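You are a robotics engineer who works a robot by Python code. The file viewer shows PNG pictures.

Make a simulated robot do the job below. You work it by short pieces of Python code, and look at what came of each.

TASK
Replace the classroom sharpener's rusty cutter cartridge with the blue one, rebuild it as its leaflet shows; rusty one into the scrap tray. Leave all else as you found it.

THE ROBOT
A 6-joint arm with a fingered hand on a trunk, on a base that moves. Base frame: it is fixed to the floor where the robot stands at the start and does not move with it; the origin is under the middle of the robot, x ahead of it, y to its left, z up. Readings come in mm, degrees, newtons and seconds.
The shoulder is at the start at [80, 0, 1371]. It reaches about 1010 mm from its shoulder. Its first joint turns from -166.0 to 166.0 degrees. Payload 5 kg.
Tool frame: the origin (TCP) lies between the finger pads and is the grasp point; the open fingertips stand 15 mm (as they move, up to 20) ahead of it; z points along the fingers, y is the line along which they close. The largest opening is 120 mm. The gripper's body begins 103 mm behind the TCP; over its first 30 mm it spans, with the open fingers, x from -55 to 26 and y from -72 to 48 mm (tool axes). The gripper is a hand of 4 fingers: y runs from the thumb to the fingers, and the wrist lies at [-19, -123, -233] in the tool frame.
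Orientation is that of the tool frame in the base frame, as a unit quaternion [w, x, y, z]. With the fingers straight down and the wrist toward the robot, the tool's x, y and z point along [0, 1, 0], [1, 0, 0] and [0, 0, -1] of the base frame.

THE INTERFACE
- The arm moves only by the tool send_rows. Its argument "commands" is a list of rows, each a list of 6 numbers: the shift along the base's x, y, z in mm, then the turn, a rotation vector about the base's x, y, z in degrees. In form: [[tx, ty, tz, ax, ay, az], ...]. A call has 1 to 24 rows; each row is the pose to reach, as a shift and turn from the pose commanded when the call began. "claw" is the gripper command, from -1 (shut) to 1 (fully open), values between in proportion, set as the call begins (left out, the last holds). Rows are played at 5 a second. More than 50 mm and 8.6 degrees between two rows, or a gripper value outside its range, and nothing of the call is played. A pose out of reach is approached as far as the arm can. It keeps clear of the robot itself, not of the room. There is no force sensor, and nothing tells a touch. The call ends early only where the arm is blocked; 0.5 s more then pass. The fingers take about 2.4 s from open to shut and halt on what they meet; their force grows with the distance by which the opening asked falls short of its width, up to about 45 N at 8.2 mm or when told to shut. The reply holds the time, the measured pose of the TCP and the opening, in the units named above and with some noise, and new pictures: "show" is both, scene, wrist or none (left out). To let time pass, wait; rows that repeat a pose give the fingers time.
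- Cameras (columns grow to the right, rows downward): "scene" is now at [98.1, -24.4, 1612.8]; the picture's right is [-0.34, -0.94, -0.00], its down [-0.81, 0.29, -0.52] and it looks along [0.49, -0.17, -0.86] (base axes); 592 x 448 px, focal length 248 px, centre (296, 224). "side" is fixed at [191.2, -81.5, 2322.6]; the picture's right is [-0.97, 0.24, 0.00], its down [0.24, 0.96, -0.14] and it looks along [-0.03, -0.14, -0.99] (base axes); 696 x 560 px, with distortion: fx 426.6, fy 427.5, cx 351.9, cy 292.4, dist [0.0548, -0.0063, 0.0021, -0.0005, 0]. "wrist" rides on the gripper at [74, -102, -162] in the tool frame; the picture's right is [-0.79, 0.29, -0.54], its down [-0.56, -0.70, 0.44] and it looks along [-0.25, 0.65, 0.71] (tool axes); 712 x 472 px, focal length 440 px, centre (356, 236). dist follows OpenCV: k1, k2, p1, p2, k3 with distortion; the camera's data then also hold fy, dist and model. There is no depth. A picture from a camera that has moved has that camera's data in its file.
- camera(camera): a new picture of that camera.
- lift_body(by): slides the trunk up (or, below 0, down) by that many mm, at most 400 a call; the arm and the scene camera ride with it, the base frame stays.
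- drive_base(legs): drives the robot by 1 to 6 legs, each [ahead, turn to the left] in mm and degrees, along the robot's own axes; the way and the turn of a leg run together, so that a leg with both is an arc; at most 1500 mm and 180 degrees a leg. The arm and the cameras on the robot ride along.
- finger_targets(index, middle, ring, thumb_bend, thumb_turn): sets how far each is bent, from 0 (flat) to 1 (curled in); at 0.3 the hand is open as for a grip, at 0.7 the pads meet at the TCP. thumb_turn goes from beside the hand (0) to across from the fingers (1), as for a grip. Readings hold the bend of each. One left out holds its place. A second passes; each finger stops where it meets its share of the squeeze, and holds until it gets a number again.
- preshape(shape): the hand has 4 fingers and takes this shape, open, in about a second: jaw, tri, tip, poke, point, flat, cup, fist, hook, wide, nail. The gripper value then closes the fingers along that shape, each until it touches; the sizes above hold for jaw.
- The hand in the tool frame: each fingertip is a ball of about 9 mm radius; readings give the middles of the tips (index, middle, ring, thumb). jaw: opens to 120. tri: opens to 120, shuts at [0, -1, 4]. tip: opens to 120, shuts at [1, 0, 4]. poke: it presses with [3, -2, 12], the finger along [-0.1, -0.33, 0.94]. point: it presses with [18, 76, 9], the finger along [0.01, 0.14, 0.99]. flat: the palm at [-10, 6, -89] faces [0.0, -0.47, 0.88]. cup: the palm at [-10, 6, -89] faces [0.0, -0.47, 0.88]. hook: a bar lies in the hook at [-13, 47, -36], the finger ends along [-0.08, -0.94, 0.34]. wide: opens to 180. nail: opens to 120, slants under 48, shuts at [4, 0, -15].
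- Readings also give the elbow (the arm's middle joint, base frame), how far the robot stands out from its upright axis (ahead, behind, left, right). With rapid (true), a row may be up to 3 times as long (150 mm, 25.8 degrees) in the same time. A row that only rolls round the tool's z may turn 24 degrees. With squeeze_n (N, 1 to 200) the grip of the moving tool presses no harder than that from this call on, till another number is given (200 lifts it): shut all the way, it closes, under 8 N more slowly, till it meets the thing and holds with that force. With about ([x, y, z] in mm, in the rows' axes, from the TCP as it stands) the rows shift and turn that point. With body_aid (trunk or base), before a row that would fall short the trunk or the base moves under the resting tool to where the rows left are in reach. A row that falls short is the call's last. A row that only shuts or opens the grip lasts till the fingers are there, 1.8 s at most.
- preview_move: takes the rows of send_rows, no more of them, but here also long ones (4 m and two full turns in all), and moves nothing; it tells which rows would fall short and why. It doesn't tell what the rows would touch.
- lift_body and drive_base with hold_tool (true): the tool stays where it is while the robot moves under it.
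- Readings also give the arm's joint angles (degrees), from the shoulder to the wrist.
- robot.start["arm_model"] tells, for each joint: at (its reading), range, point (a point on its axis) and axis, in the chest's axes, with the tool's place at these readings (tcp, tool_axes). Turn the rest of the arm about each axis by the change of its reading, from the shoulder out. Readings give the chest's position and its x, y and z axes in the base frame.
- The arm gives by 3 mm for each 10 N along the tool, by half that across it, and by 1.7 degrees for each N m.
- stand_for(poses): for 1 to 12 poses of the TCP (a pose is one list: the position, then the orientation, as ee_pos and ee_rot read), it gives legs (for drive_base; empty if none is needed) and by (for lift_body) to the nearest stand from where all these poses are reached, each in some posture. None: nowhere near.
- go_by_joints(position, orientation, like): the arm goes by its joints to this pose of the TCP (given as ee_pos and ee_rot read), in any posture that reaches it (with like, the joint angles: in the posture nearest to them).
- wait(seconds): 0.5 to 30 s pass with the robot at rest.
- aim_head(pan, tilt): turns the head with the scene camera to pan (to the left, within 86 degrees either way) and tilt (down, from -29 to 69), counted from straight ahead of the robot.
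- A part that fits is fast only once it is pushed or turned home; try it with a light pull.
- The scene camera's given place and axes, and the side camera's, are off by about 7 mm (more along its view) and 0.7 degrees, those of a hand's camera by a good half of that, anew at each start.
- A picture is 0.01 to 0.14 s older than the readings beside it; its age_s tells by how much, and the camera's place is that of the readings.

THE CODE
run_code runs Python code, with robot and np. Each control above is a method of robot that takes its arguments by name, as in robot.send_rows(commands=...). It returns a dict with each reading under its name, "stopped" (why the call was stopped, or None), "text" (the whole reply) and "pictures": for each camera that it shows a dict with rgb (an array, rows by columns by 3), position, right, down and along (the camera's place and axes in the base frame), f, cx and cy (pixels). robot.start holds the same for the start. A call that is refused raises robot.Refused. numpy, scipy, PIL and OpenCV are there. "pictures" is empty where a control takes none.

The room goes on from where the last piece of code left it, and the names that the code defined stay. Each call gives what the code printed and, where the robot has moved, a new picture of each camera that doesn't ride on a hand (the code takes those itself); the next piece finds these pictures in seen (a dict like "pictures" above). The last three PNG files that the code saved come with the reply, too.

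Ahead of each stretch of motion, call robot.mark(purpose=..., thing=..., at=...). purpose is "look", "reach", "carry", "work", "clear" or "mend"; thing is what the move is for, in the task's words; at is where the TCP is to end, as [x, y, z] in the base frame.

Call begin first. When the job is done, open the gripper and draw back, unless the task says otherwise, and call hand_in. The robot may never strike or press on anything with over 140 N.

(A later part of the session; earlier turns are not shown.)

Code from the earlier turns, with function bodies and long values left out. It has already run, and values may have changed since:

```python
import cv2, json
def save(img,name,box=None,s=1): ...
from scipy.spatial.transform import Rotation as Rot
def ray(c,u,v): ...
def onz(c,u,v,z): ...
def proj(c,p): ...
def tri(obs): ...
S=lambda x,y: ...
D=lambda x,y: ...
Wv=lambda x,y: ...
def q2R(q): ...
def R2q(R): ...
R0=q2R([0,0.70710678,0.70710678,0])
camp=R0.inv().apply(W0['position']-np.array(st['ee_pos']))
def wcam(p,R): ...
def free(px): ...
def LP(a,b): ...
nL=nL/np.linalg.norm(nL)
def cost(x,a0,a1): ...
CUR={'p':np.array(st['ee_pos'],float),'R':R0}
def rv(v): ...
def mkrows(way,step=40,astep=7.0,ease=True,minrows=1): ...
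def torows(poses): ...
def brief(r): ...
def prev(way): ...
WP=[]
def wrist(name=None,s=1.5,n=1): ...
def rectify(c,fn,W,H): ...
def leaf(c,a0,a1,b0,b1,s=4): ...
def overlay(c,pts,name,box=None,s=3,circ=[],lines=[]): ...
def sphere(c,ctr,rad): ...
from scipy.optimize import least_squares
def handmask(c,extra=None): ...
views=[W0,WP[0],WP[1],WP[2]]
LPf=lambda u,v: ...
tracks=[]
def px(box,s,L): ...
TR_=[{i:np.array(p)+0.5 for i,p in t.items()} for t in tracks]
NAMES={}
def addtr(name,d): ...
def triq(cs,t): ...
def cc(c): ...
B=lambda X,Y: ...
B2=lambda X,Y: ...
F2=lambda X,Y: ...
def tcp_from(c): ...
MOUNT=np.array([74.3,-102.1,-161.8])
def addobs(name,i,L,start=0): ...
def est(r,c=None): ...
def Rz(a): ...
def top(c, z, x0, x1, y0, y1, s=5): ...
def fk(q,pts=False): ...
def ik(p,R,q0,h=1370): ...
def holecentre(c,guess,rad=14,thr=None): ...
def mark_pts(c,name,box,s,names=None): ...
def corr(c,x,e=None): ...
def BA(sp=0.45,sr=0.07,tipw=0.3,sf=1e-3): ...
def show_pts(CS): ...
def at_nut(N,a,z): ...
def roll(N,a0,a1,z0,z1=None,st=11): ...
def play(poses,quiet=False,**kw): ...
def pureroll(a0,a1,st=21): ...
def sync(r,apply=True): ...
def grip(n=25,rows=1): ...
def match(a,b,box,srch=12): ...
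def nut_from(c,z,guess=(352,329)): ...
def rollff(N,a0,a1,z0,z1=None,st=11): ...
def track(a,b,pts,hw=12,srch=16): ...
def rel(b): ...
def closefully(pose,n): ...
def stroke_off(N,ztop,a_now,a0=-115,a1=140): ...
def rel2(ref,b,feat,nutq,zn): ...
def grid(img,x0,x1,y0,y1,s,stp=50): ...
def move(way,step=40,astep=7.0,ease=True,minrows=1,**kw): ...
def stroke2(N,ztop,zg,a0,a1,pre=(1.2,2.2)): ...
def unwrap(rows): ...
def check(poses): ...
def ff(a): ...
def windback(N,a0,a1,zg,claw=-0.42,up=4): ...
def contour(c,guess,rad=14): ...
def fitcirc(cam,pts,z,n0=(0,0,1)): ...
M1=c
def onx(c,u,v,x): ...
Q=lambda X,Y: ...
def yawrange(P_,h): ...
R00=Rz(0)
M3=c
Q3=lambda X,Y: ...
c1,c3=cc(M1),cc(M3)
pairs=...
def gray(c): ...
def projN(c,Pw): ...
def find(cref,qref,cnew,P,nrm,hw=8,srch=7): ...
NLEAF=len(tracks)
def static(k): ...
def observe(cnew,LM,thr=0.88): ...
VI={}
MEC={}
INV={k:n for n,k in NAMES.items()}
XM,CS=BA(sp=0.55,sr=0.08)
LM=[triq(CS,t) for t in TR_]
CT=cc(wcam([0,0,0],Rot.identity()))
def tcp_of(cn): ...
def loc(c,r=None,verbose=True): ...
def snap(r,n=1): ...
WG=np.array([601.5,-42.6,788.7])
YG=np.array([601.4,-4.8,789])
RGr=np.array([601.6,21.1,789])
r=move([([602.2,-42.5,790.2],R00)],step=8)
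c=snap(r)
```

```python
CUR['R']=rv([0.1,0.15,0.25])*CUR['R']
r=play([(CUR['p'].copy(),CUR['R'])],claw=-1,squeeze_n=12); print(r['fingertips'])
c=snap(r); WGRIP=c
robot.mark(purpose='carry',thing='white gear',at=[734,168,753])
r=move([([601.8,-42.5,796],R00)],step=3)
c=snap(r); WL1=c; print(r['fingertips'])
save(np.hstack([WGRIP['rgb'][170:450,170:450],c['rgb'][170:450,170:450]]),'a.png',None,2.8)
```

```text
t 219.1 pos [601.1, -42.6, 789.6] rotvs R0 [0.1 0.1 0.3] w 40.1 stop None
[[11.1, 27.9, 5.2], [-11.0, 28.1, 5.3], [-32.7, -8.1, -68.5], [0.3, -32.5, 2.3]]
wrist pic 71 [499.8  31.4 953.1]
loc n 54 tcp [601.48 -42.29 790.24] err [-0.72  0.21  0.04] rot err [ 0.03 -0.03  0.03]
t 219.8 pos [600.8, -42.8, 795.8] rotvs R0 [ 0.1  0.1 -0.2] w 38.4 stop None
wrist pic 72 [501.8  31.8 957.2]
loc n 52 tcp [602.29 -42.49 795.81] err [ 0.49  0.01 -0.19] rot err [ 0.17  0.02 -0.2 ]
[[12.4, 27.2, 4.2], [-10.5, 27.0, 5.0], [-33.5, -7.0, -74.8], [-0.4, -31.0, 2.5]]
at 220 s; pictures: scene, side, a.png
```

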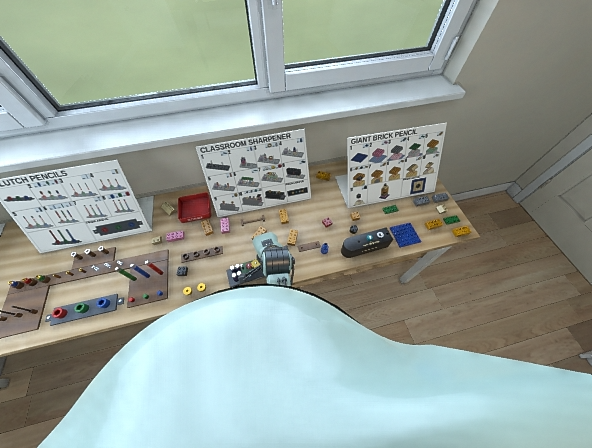

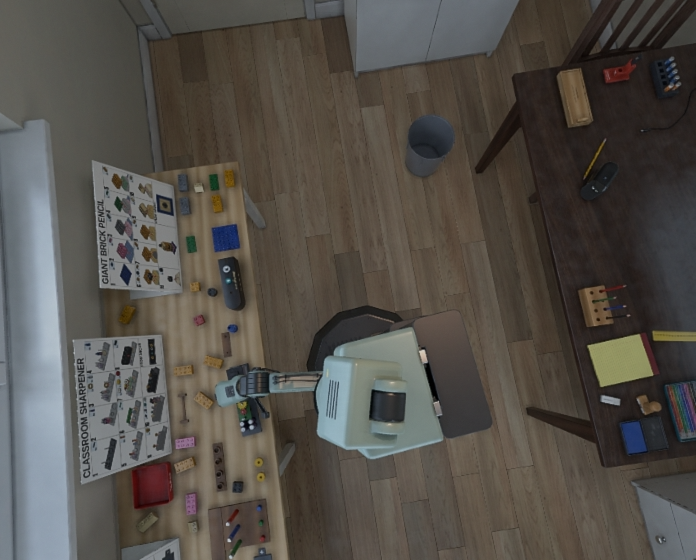

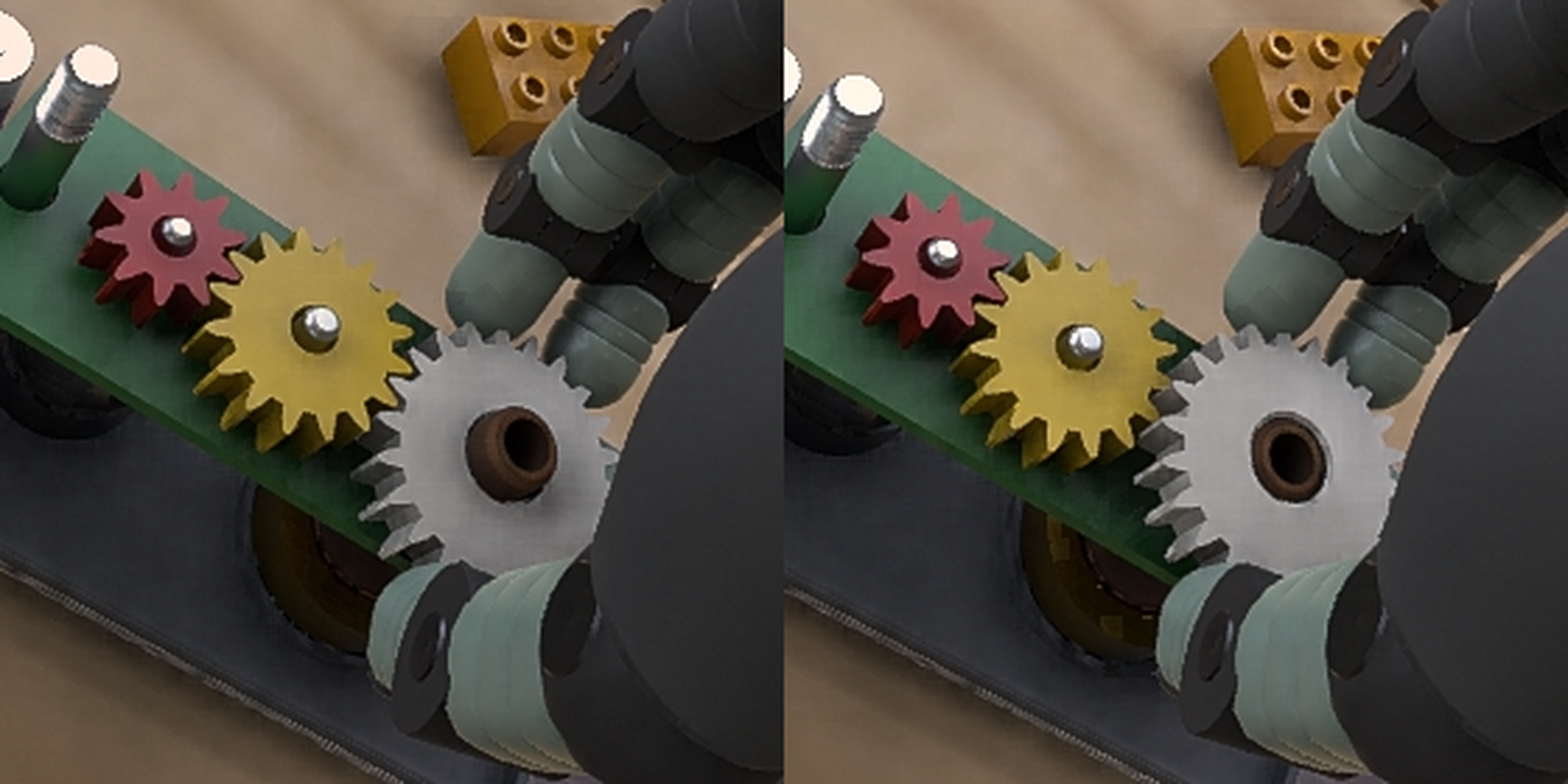

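```python
c57=CS[VI[57]]
SOCK=[onz(c57,*F2(*q),741) for q in((388,277),(297,205),(200,129),(101,47))];print(np.round(SOCK,1))
print(np.linalg.norm(onz(c57,*F2(355,272),741)-onz(c57,*F2(421,284),741)))
r=move([([601.8,-42.5,812],R00)],step=8)
c=snap(r); WL2=c
save(c['rgb'],'a.png',(170,170,450,450),3.5)
s0=SOCK[0]
r=move([([603,-40,835],R00),([640,10,845],R00),([s0[0]-8,s0[1]-10,815],R00),([s0[0],s0[1],785],R00),([s0[0],s0[1],760],R00)],step=30)
c=snap(r)
overlay(c,SOCK,'b.png',(120,120,450,450),3.5,circ=[(s,12) for s in SOCK])
```

```text
[[731.9 128.6 741. ]
 [735.7 167.9 741. ]
 [739.2 207.6 741. ]
 [744.3 247.4 741. ]]
23.76259627324223
t 220.5 pos [601.8, -42.8, 811.3] rotvs R0 [ 0.1  0.1 -0.2] w 38.4 stop None
wrist pic 73 [501.2  30.2 973. ]
loc n 60 tcp [602.09 -43.33 811.32] err [ 0.29 -0.83 -0.68] rot err [ 0.15  0.04 -0.22]
t 223.1 pos [731.1, 127.3, 759.1] rotvs R0 [ 0.   0.2 -0.2] w 39.4 stop None
wrist pic 74 [630.7 203.4 921.6]
loc n 2 tcp [731.46 128.19 759.14] err [-0.45 -0.43 -0.86] rot err [ 0.07  0.2  -0.2 ]
at 223 s; pictures: scene, side, a.png, b.png
```

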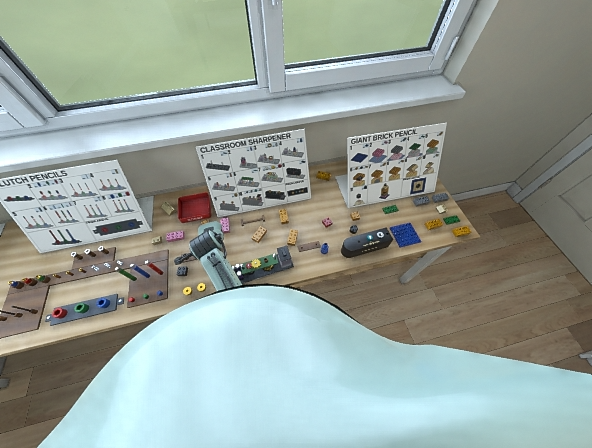

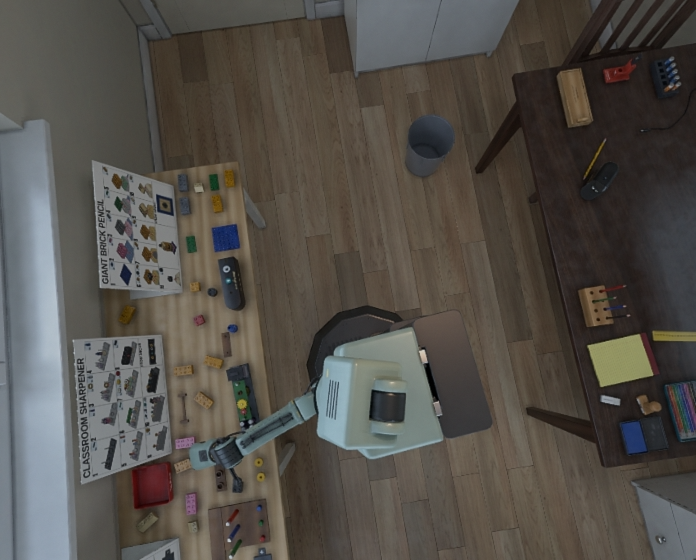

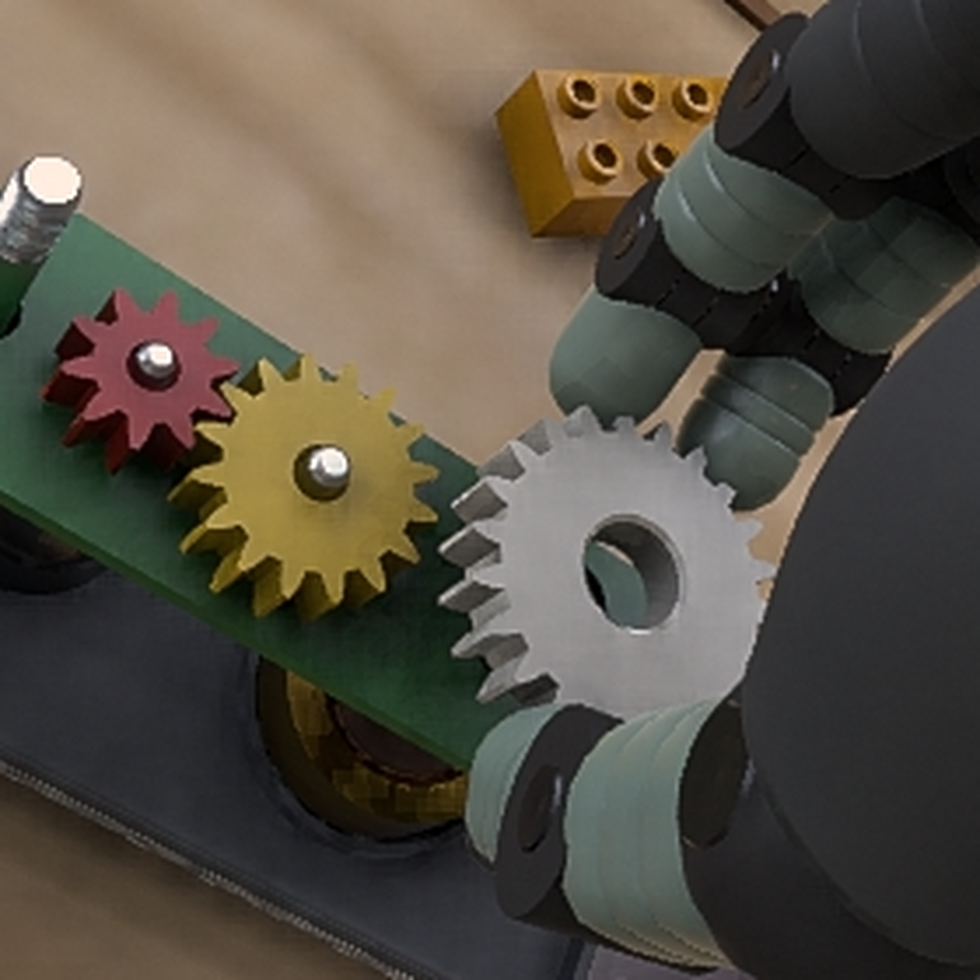

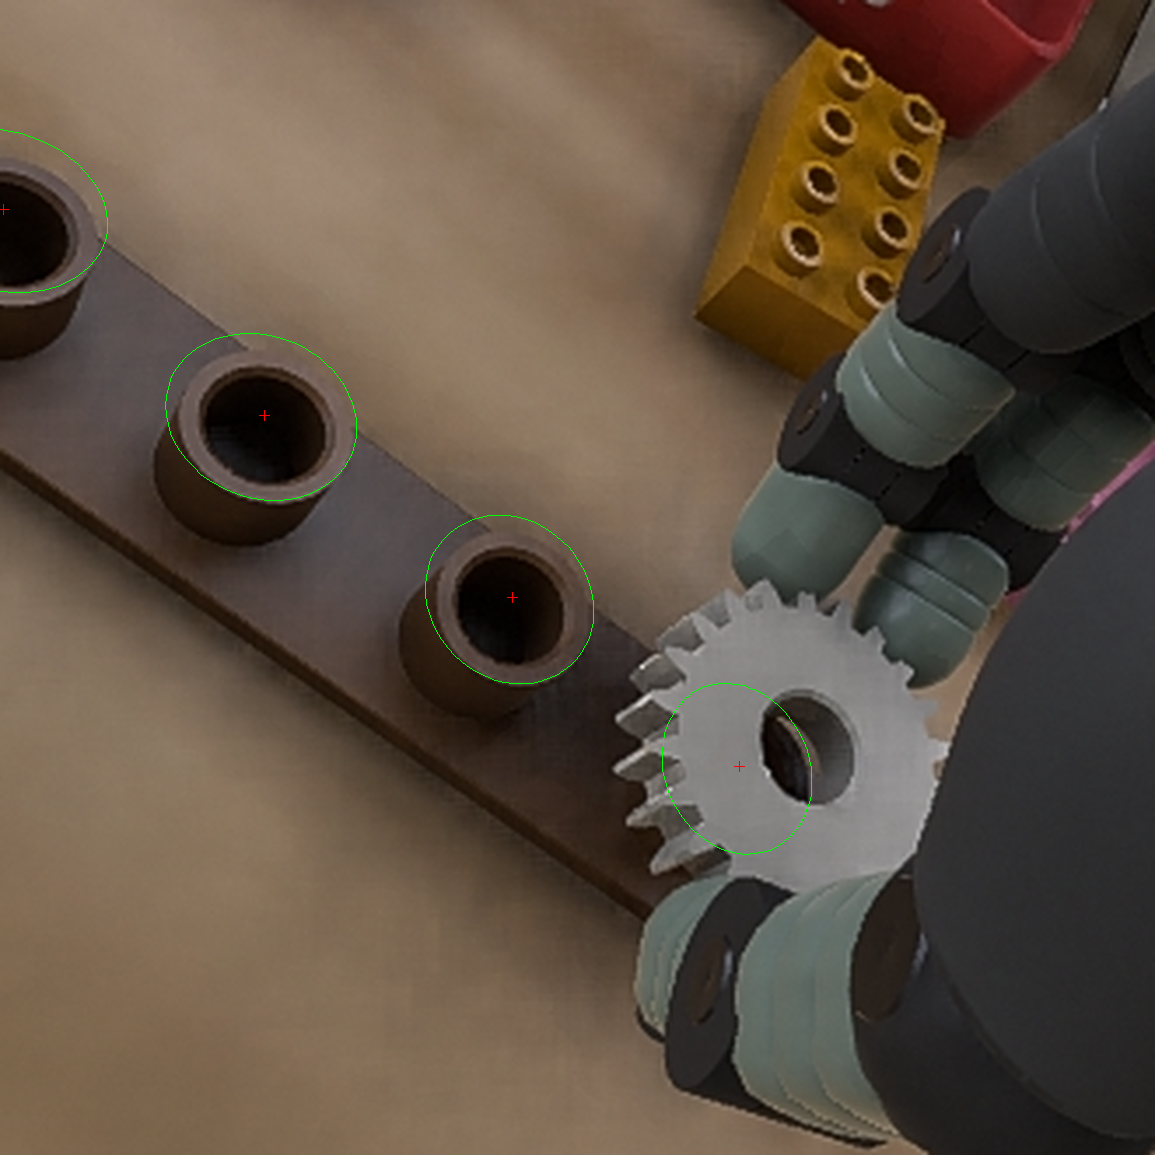

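```python
r=move([([731.4,128.6,750],R00)],step=3.5)
c=snap(r); p=c['tcp']
if p[2]-750<0.9:
    r=move([([731.4,128.6,747.5],R00)],step=3.5,minrows=2); c=snap(r); p=c['tcp']
print(p)
WDOWN=c
save(c['rgb'],'a.png',(170,170,450,450),3.5)
```

```text
t 224.0 pos [730.9, 128.7, 751.1] rotvs R0 [-0.1 -0.4 -0.2] w 39.5 stop None
wrist pic 75 [628.6 203.2 911.7]
loc n 1 tcp [731.   128.5  750.76] err [-0.4  -0.1   0.76] rot err [-0.06 -0.33 -0.25]
t 224.5 pos [730.7, 128.8, 750.7] rotvs R0 [-0.1 -0.4 -0.3] w 39.5 stop None
wrist pic 76 [628.1 203.4 911.2]
loc n 2 tcp [730.81 128.65 750.41] err [-0.59  0.05  2.91] rot err [-0.05 -0.4  -0.31]
[730.80885796 128.65476297 750.41448383]
at 225 s; pictures: scene, side, a.png
```

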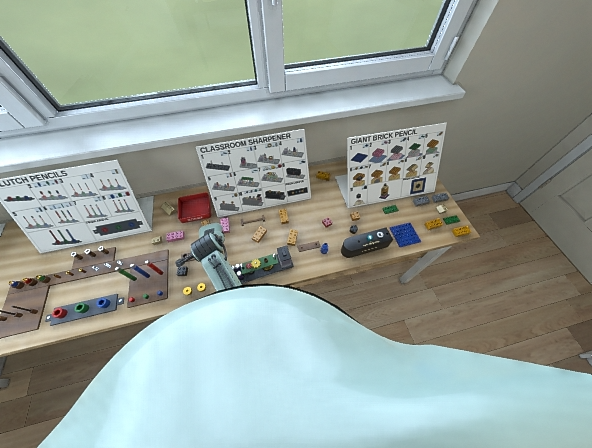

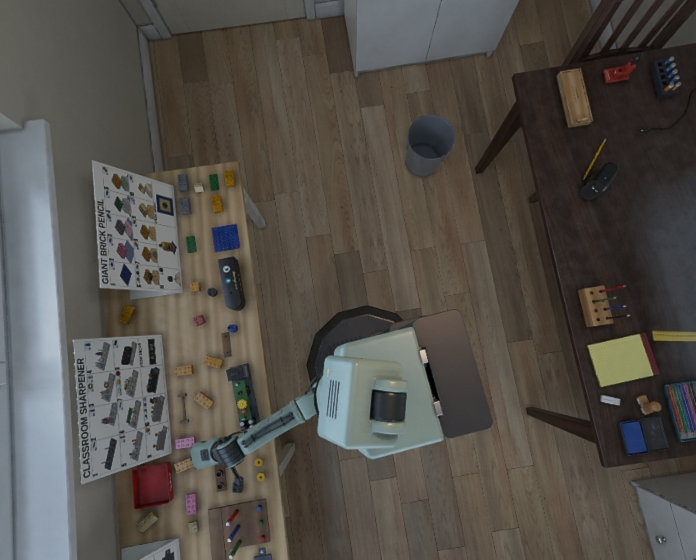

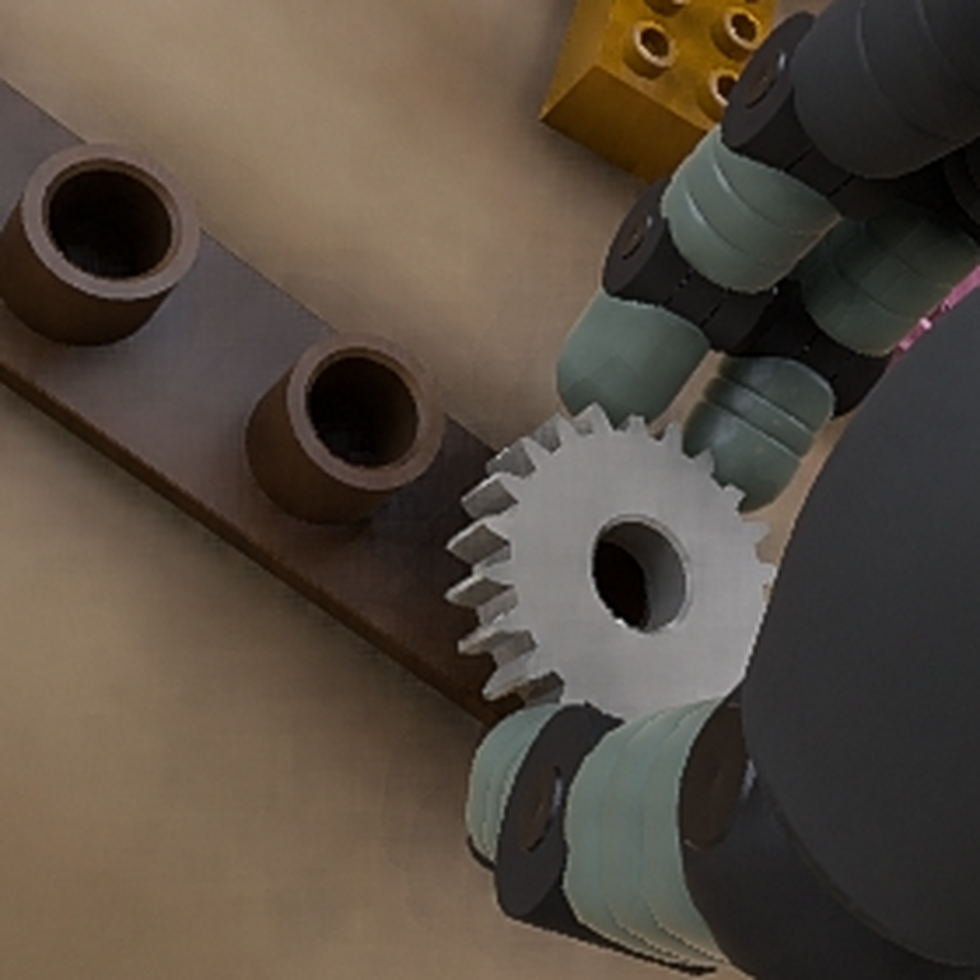

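```python
robot.mark(purpose='clear',thing='white gear',at=[731,128,800])
r=play([(np.array([731.2,128.6,750.3]),R00)],quiet=True)
r=play([(CUR['p'].copy(),R00)],claw=0.1)
c=snap(r); WPARK=c
save(c['rgb'],'a.png',(170,170,450,450),3)
r=move([([731,128.6,775],R00),([690,95,830],R00),([640,50,845],R00)],step=35)
robot.mark(purpose='reach',thing='red gear',at=[601.6,21,792])
r=robot.preshape(shape='tip'); print(r['fingertips'])
r=move([([606,22,835],R00),([602.3,21,812],R00)],step=14,claw=-0.38)
c=snap(r); print(r['fingertips'])
overlay(c,[RGr],'b.png',(170,170,470,460),4,circ=[(YG,18),(RGr,12)])
```

```text
t 226.8 pos [729.4, 127.6, 749.1] rotvs R0 [ 0.  -0.3 -0.2] w 65.6 stop None
wrist pic 77 [629.2 202.6 911.3]
loc n 2 tcp [730.59 127.59 749.62] err [-0.61 -1.01 -0.68] rot err [-0.03 -0.32 -0.24]
t 228.5 pos [638.7, 47.8, 843.8] rotvs R0 [ 0.  -0.5 -0.2] w 66.2 stop None
[[2.6, 65.8, 4.0], [-12.2, -4.0, -52.4], [-32.7, -7.9, -65.2], [-0.7, -69.4, 1.8]]
t 231.1 pos [600.8, 19.6, 811.3] rotvs R0 [-0.2 -0.3 -0.2] w 40.4 stop None
wrist pic 78 [499.2  94.7 972.6]
loc n 48 tcp [601.41  19.98 811.16] err [-0.89 -1.02 -0.84] rot err [-0.03 -0.29 -0.16]
[[0.4, 29.1, 5.2], [-11.0, -3.3, -56.5], [-32.7, -7.9, -65.2], [-0.6, -30.2, 3.7]]
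at 231 s; pictures: scene, side, a.png, b.png
```

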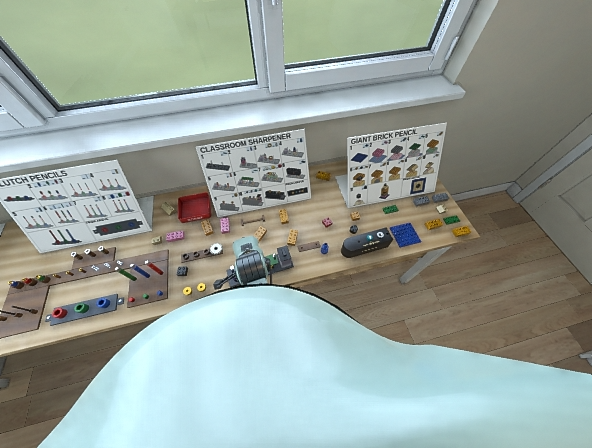

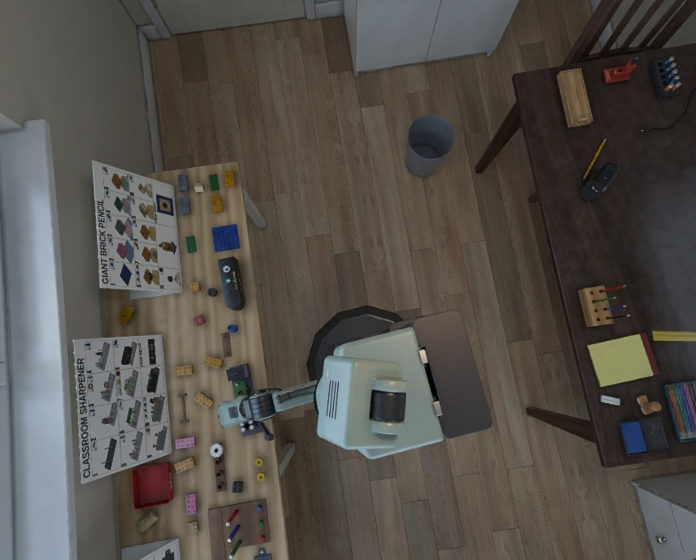

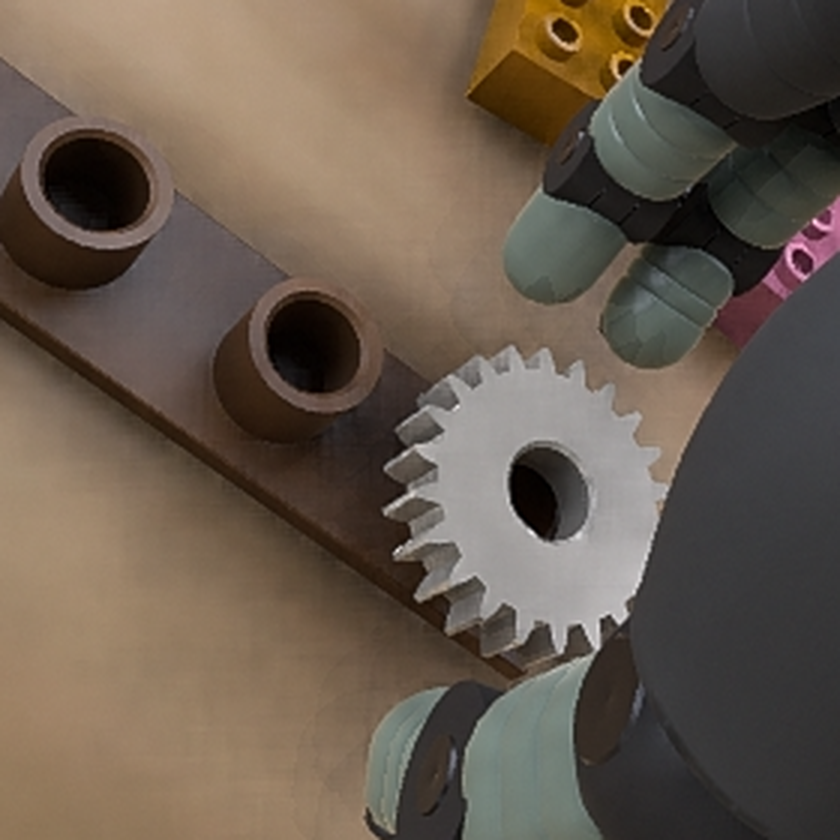

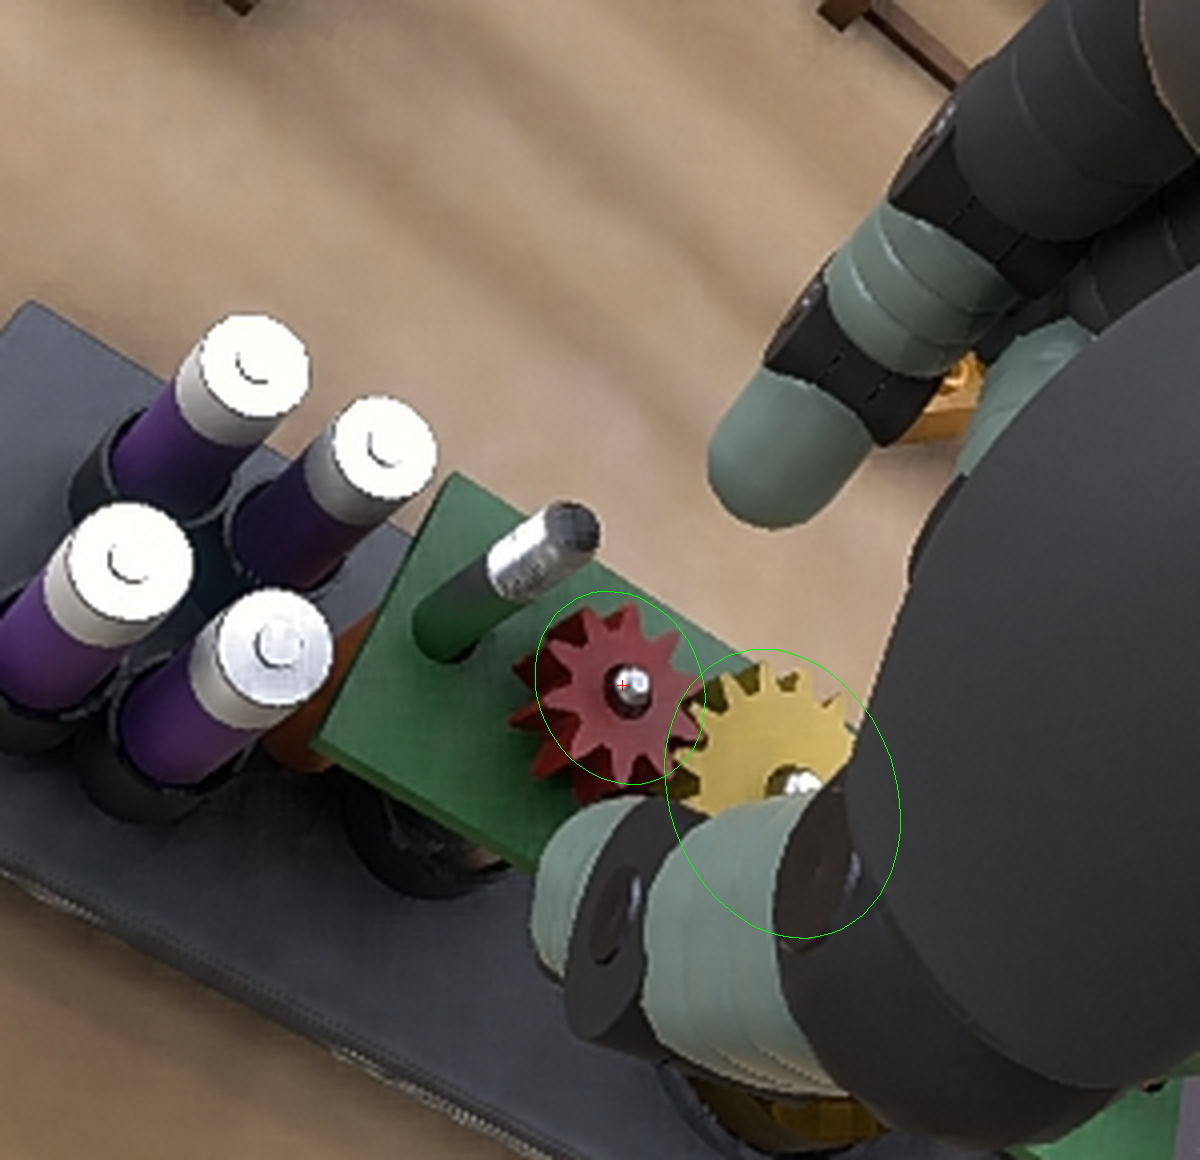

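```python
RP=rv([0,-1.8,0])*R0
r=move([([602.6,21.3,800],RP),([602.6,21.3,791.6],RP)],step=7)
c=snap(r); ROPEN=c; print(r['fingertips'])
print([ (c['tcp']+c['R'].apply(t)).round(1) for t in (r['fingertips'][0],r['fingertips'][3])])
overlay(c,[RGr],'b.png',(250,230,430,420),6,circ=[(YG,18),(RGr,12)])
```

```text
t 232.4 pos [602.5, 20.1, 791.6] rotvs R0 [-0.2 -1.8 -0.2] w 39.8 stop None
wrist pic 79 [495.2  94.6 949.4]
loc n 47 tcp [602.28  20.13 791.22] err [-0.32 -1.17 -0.38] rot err [-0.05  0.05 -0.15]
[[0.9, 27.0, 4.2], [-11.0, -3.3, -56.5], [-33.3, -7.3, -66.1], [-0.4, -27.7, 3.2]]
[array([629.4,  21. , 787.8]), array([574.7,  19.8, 787.2])]
at 232 s; pictures: scene, side, b.png
```

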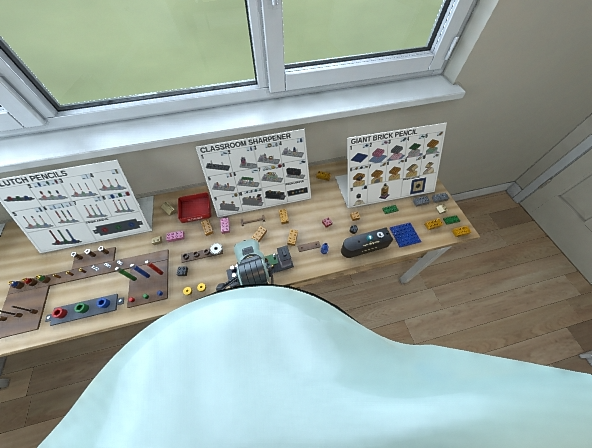

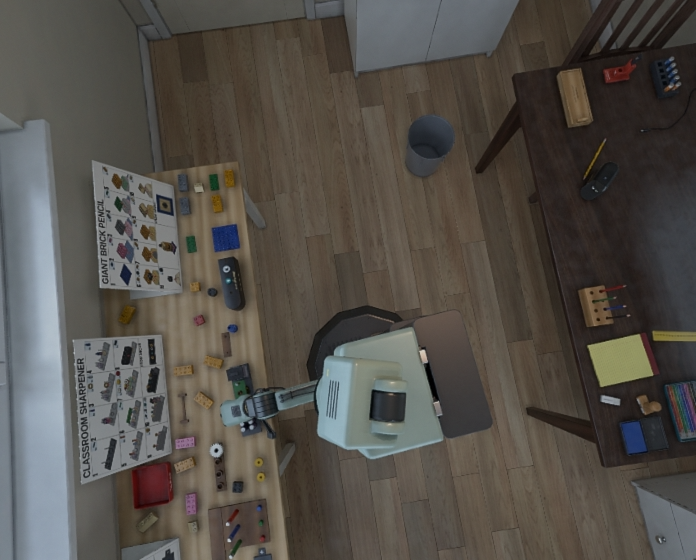

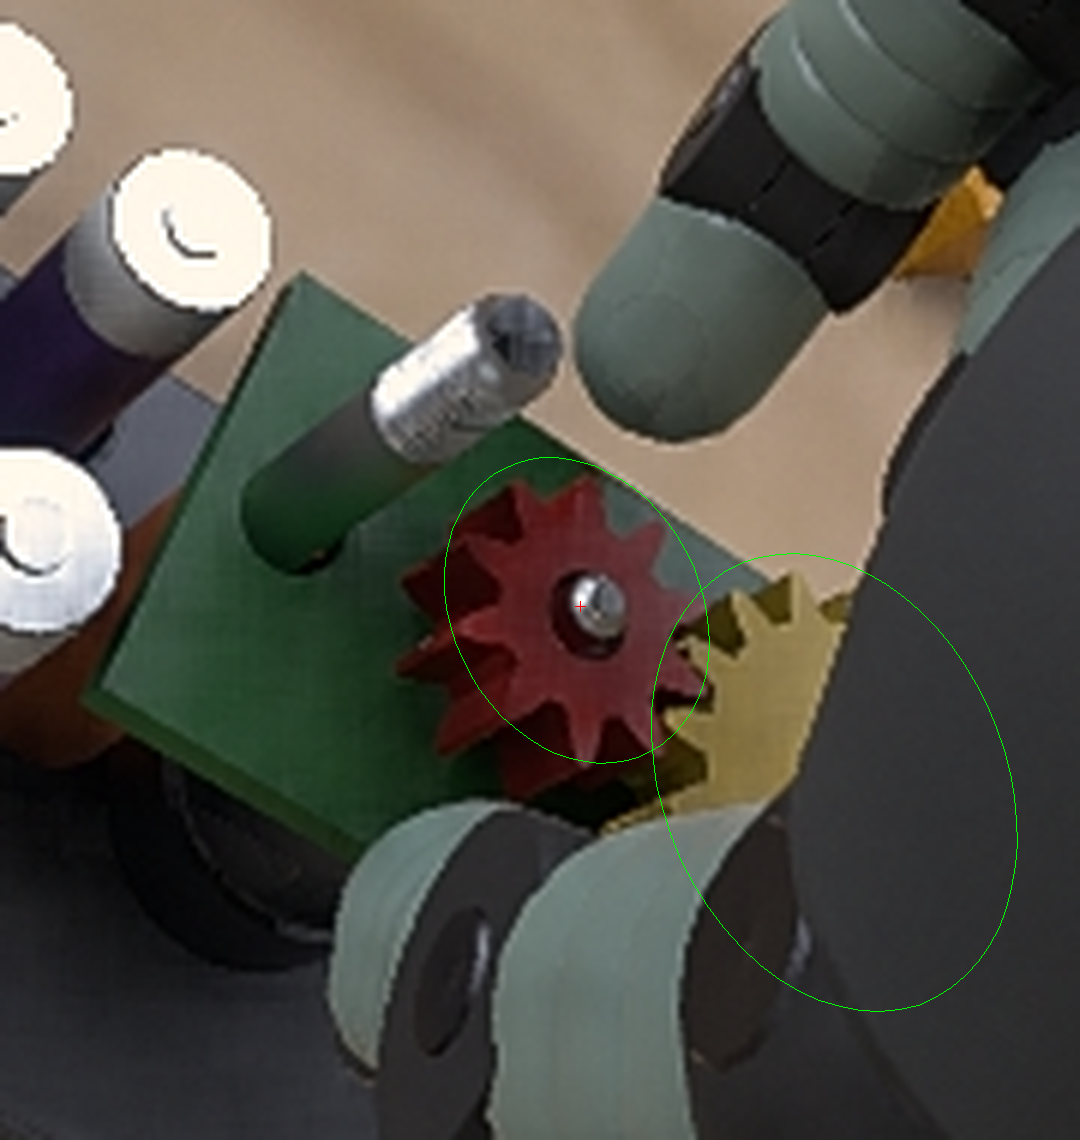

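```python
r=play([(np.array([602.1,21.3,790.5]),RP)],quiet=True)
r=play([(CUR['p'].copy(),RP)],claw=-1,squeeze_n=9); print(r['fingertips'])
c=snap(r); RGRIP=c
robot.mark(purpose='carry',thing='red gear',at=[665,150,737])
r=move([([602.1,21.3,796.5],RP)],step=3)
c=snap(r); RL1=c; print(r['fingertips'])
save(np.hstack([RGRIP['rgb'][230:420,250:430],c['rgb'][230:420,250:430]]),'a.png',None,4.3)
```

```text
t 234.2 pos [600.2, 20.8, 790.6] rotvs R0 [-0.2 -1.8 -0.2] w 21.3 stop None
[[1.4, 20.3, 5.6], [-11.0, -3.3, -56.5], [-33.3, -7.3, -66.1], [-0.3, -19.4, 4.3]]
wrist pic 80 [495.9  94.5 949.3]
loc n 46 tcp [601.57  20.38 790.99] err [-0.53 -0.92  0.49] rot err [-0.06 -0.02 -0.19]
t 235.2 pos [600.7, 21.0, 796.9] rotvs R0 [-0.2 -1.8 -0.2] w 20.5 stop None
wrist pic 81 [494.7  94.9 955.1]
loc n 47 tcp [601.55  20.62 796.82] err [-0.55 -0.68  0.32] rot err [-0.01  0.02 -0.17]
[[1.6, 19.7, 4.8], [-11.0, -3.7, -64.8], [-33.2, -7.4, -74.2], [0.1, -19.2, 3.6]]
at 235 s; pictures: scene, side, a.png
```

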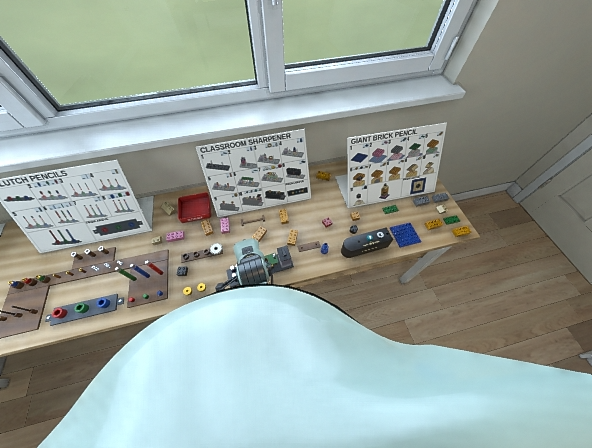

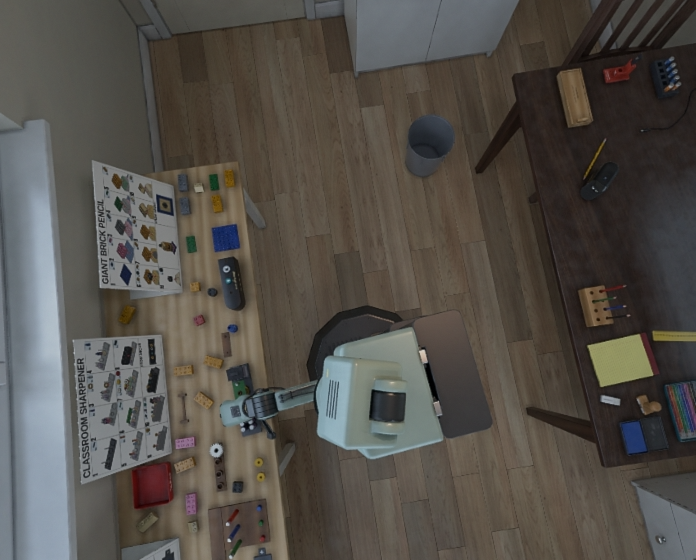

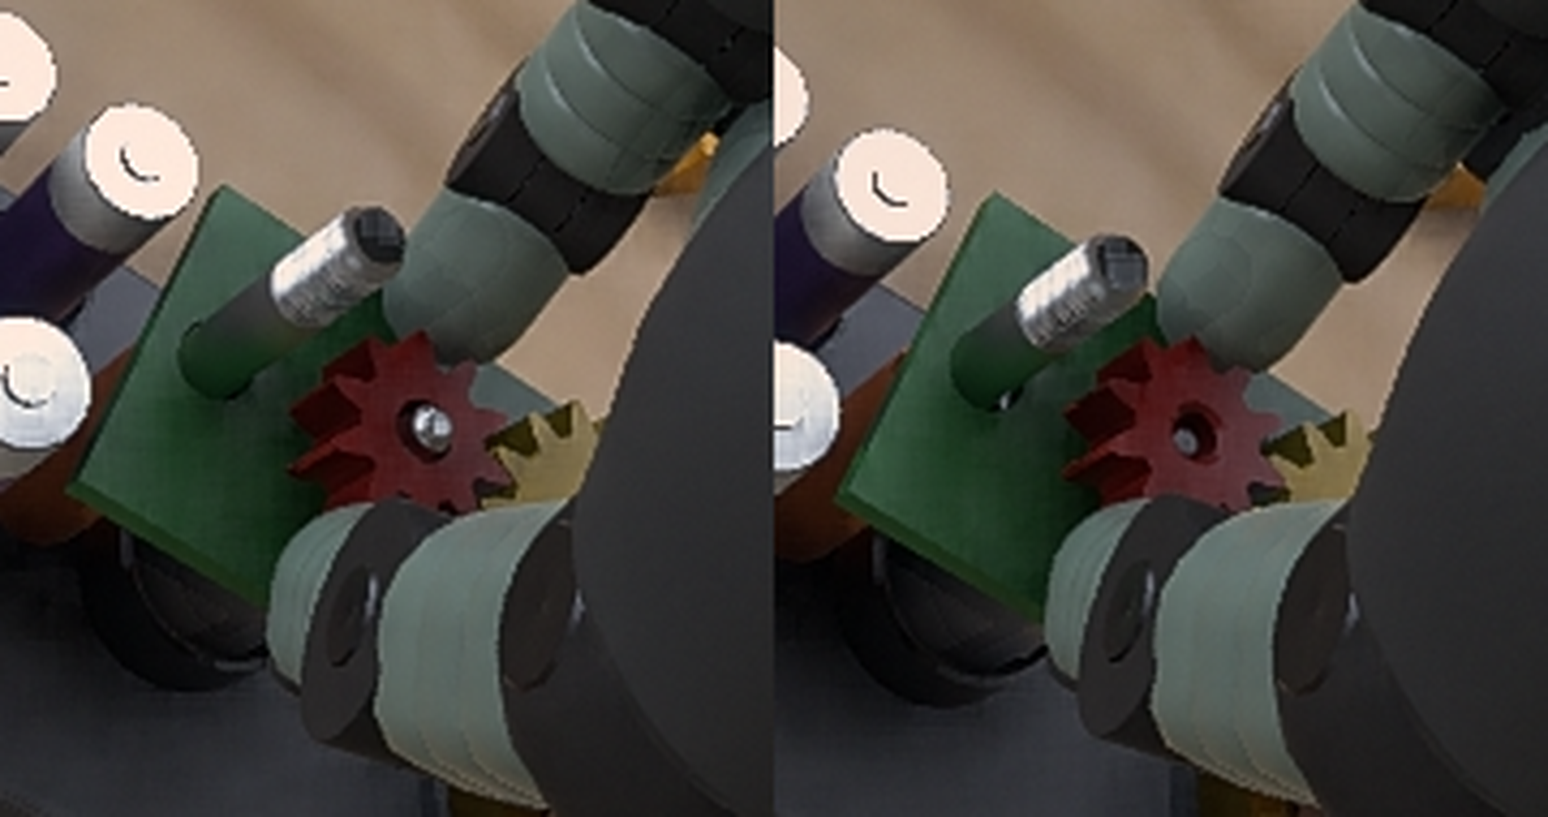

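```python
save(RGRIP['rgb'],'a.png',(200,200,600,472),3.6)
save(RL1['rgb'],'b.png',(200,200,600,472),3.6)
rs=robot.camera(camera='scene')['pictures']['scene']
save(rs['rgb'],'c.png',(200,225,320,305),9)
```

```text
at 235 s; pictures: a.png, b.png, c.png
```

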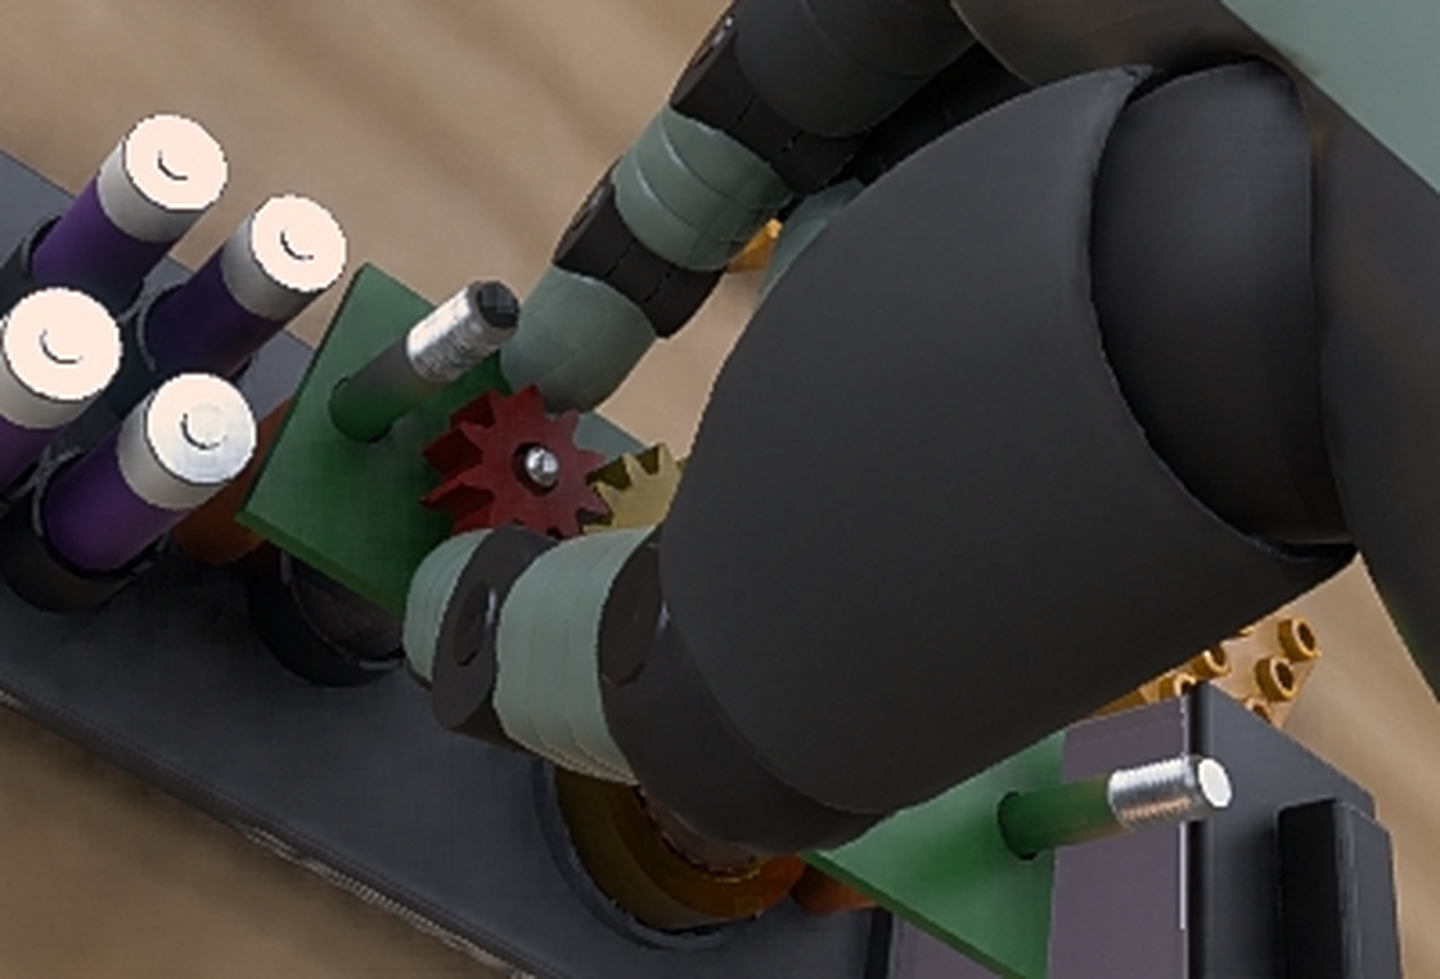

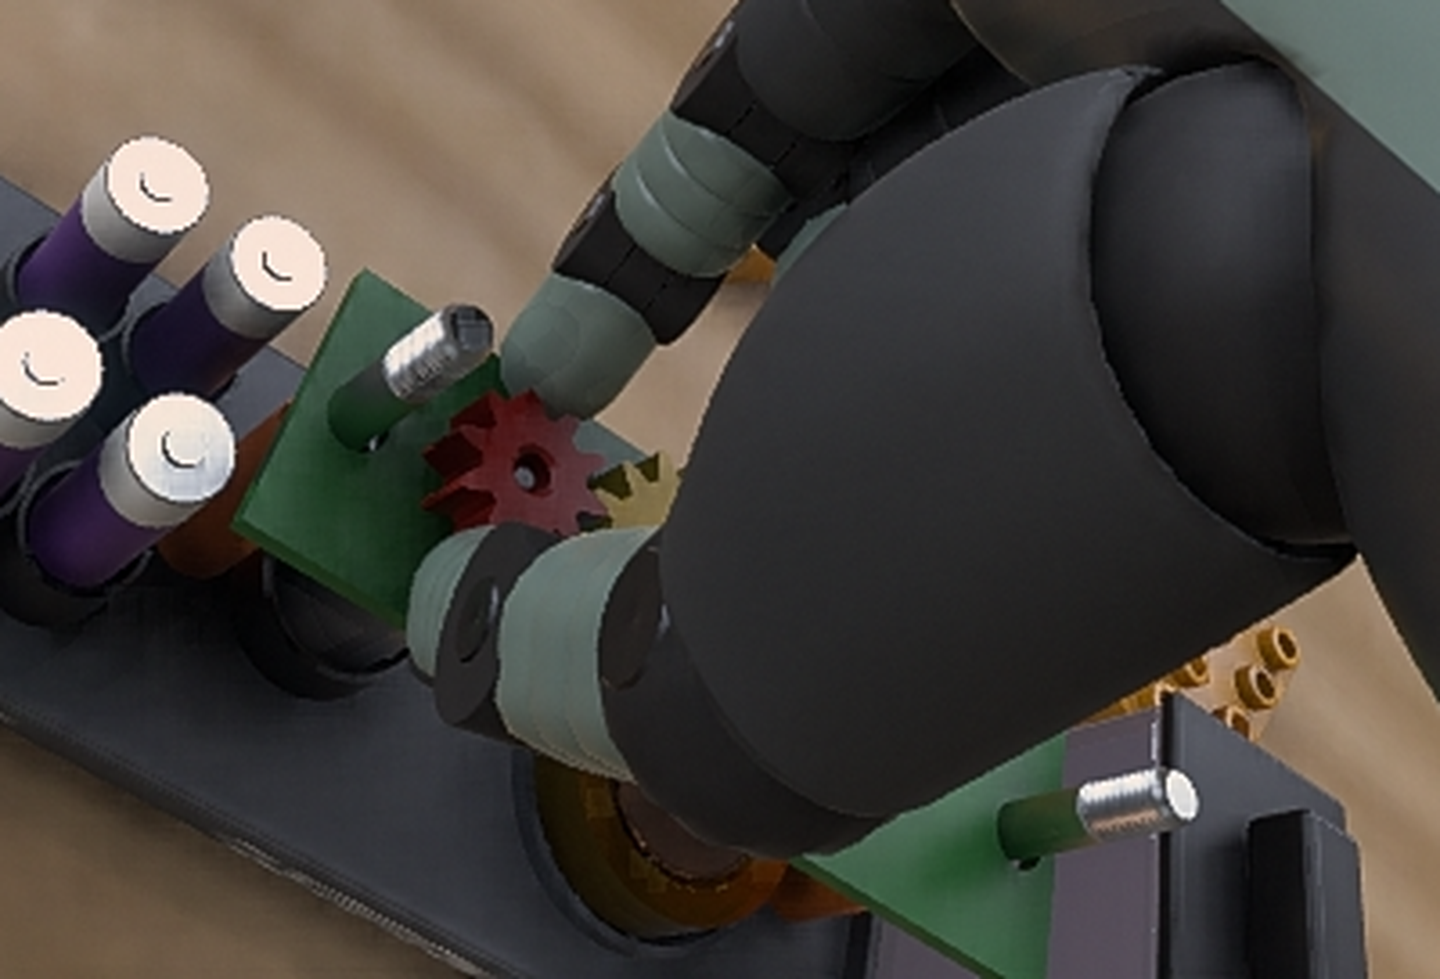

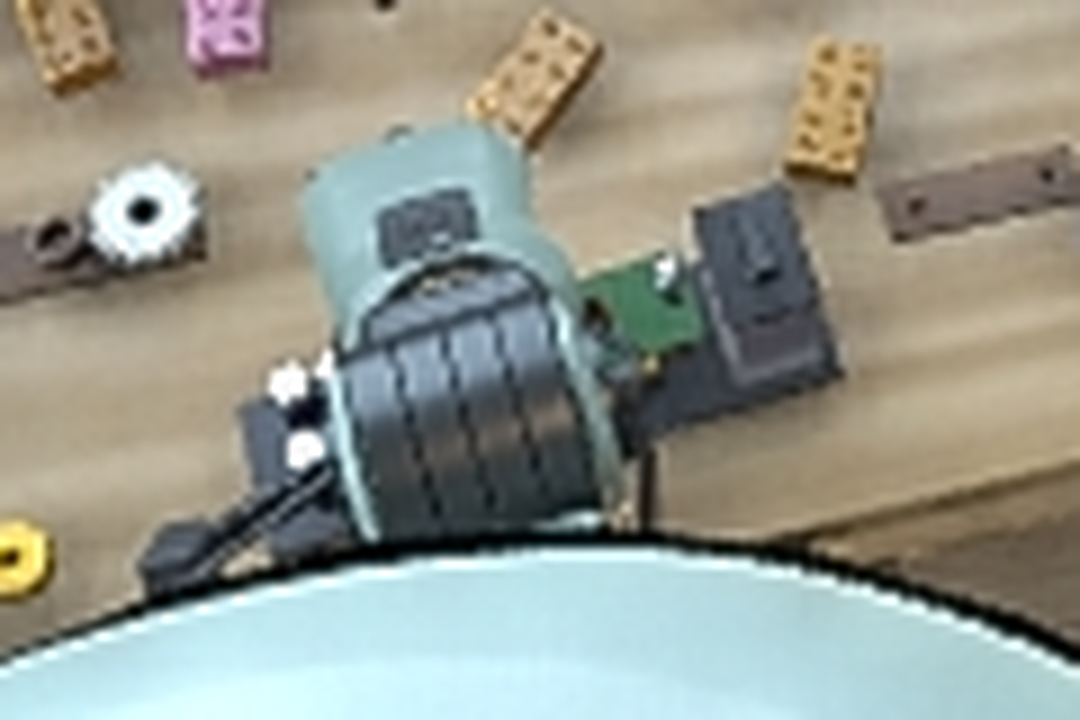

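```python
robot.mark(purpose='mend',thing='red gear: grip it without the plate',at=[602,21,792])
r=move([([602.1,21.3,790.8],RP)],step=3)
c=snap(r)
r=play([(CUR['p'].copy(),RP)],claw=-0.52); print(r['fingertips'])
r=move([([602.1,21.3,792.6],RP)],minrows=1)
c=snap(r)
r=play([(CUR['p'].copy(),RP)],claw=-1,squeeze_n=8); print(r['fingertips'])
c=snap(r); RGRIP=c
robot.mark(purpose='carry',thing='red gear',at=[665,150,737])
r=move([([602.1,21.3,798],RP)],step=3)
c=snap(r); RL1=c; print(r['fingertips'])
save(np.hstack([RGRIP['rgb'][230:420,250:430],c['rgb'][230:420,250:430]]),'a.png',None,4.3)
```

```text
t 235.9 pos [600.5, 20.6, 791.8] rotvs R0 [-0.2 -1.8 -0.2] w 20.5 stop None
wrist pic 82 [495.5  96.1 949.9]
loc n 46 tcp [601.49  20.99 791.51] err [-0.61 -0.31  0.71] rot err [-0.04  0.05 -0.2 ]
t 237.0 pos [600.5, 20.7, 791.7] rotvs R0 [-0.2 -1.8 -0.2] w 31.9 stop None
[[1.0, 23.9, 4.9], [-10.7, -6.3, -56.7], [-33.0, -7.4, -65.9], [-0.1, -25.4, 3.1]]
t 237.5 pos [600.9, 22.3, 792.4] rotvs R0 [-0.2 -1.8 -0.2] w 31.3 stop None
wrist pic 83 [495.8  95.7 950.4]
loc n 44 tcp [601.61  21.29 792.18] err [-0.49 -0.01 -0.42] rot err [-0.08  0.06 -0.28]
t 239.0 pos [600.6, 21.1, 794.2] rotvs R0 [-0.1 -1.9 -0.2] w 16.7 stop None
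[[1.8, 17.9, 4.2], [-11.8, -3.6, -63.5], [-32.5, -8.2, -71.4], [0.3, -19.5, 2.7]]
wrist pic 84 [495.4  96.3 951. ]
loc n 49 tcp [601.67  20.98 793.48] err [-0.43 -0.32  0.88] rot err [-0.03 -0.03 -0.24]
t 239.7 pos [601.3, 22.3, 797.1] rotvs R0 [-0.2 -1.8 -0.2] w 16.1 stop None
wrist pic 85 [494.4  96.7 956.9]
loc n 46 tcp [601.33  21.48 797.77] err [-0.77  0.18 -0.23] rot err [-0.05  0.04 -0.32]
[[1.7, 15.5, 5.6], [-11.2, -3.0, -68.8], [-32.6, -6.3, -77.0], [0.3, -19.5, 2.7]]
at 240 s; pictures: scene, side, a.png
```

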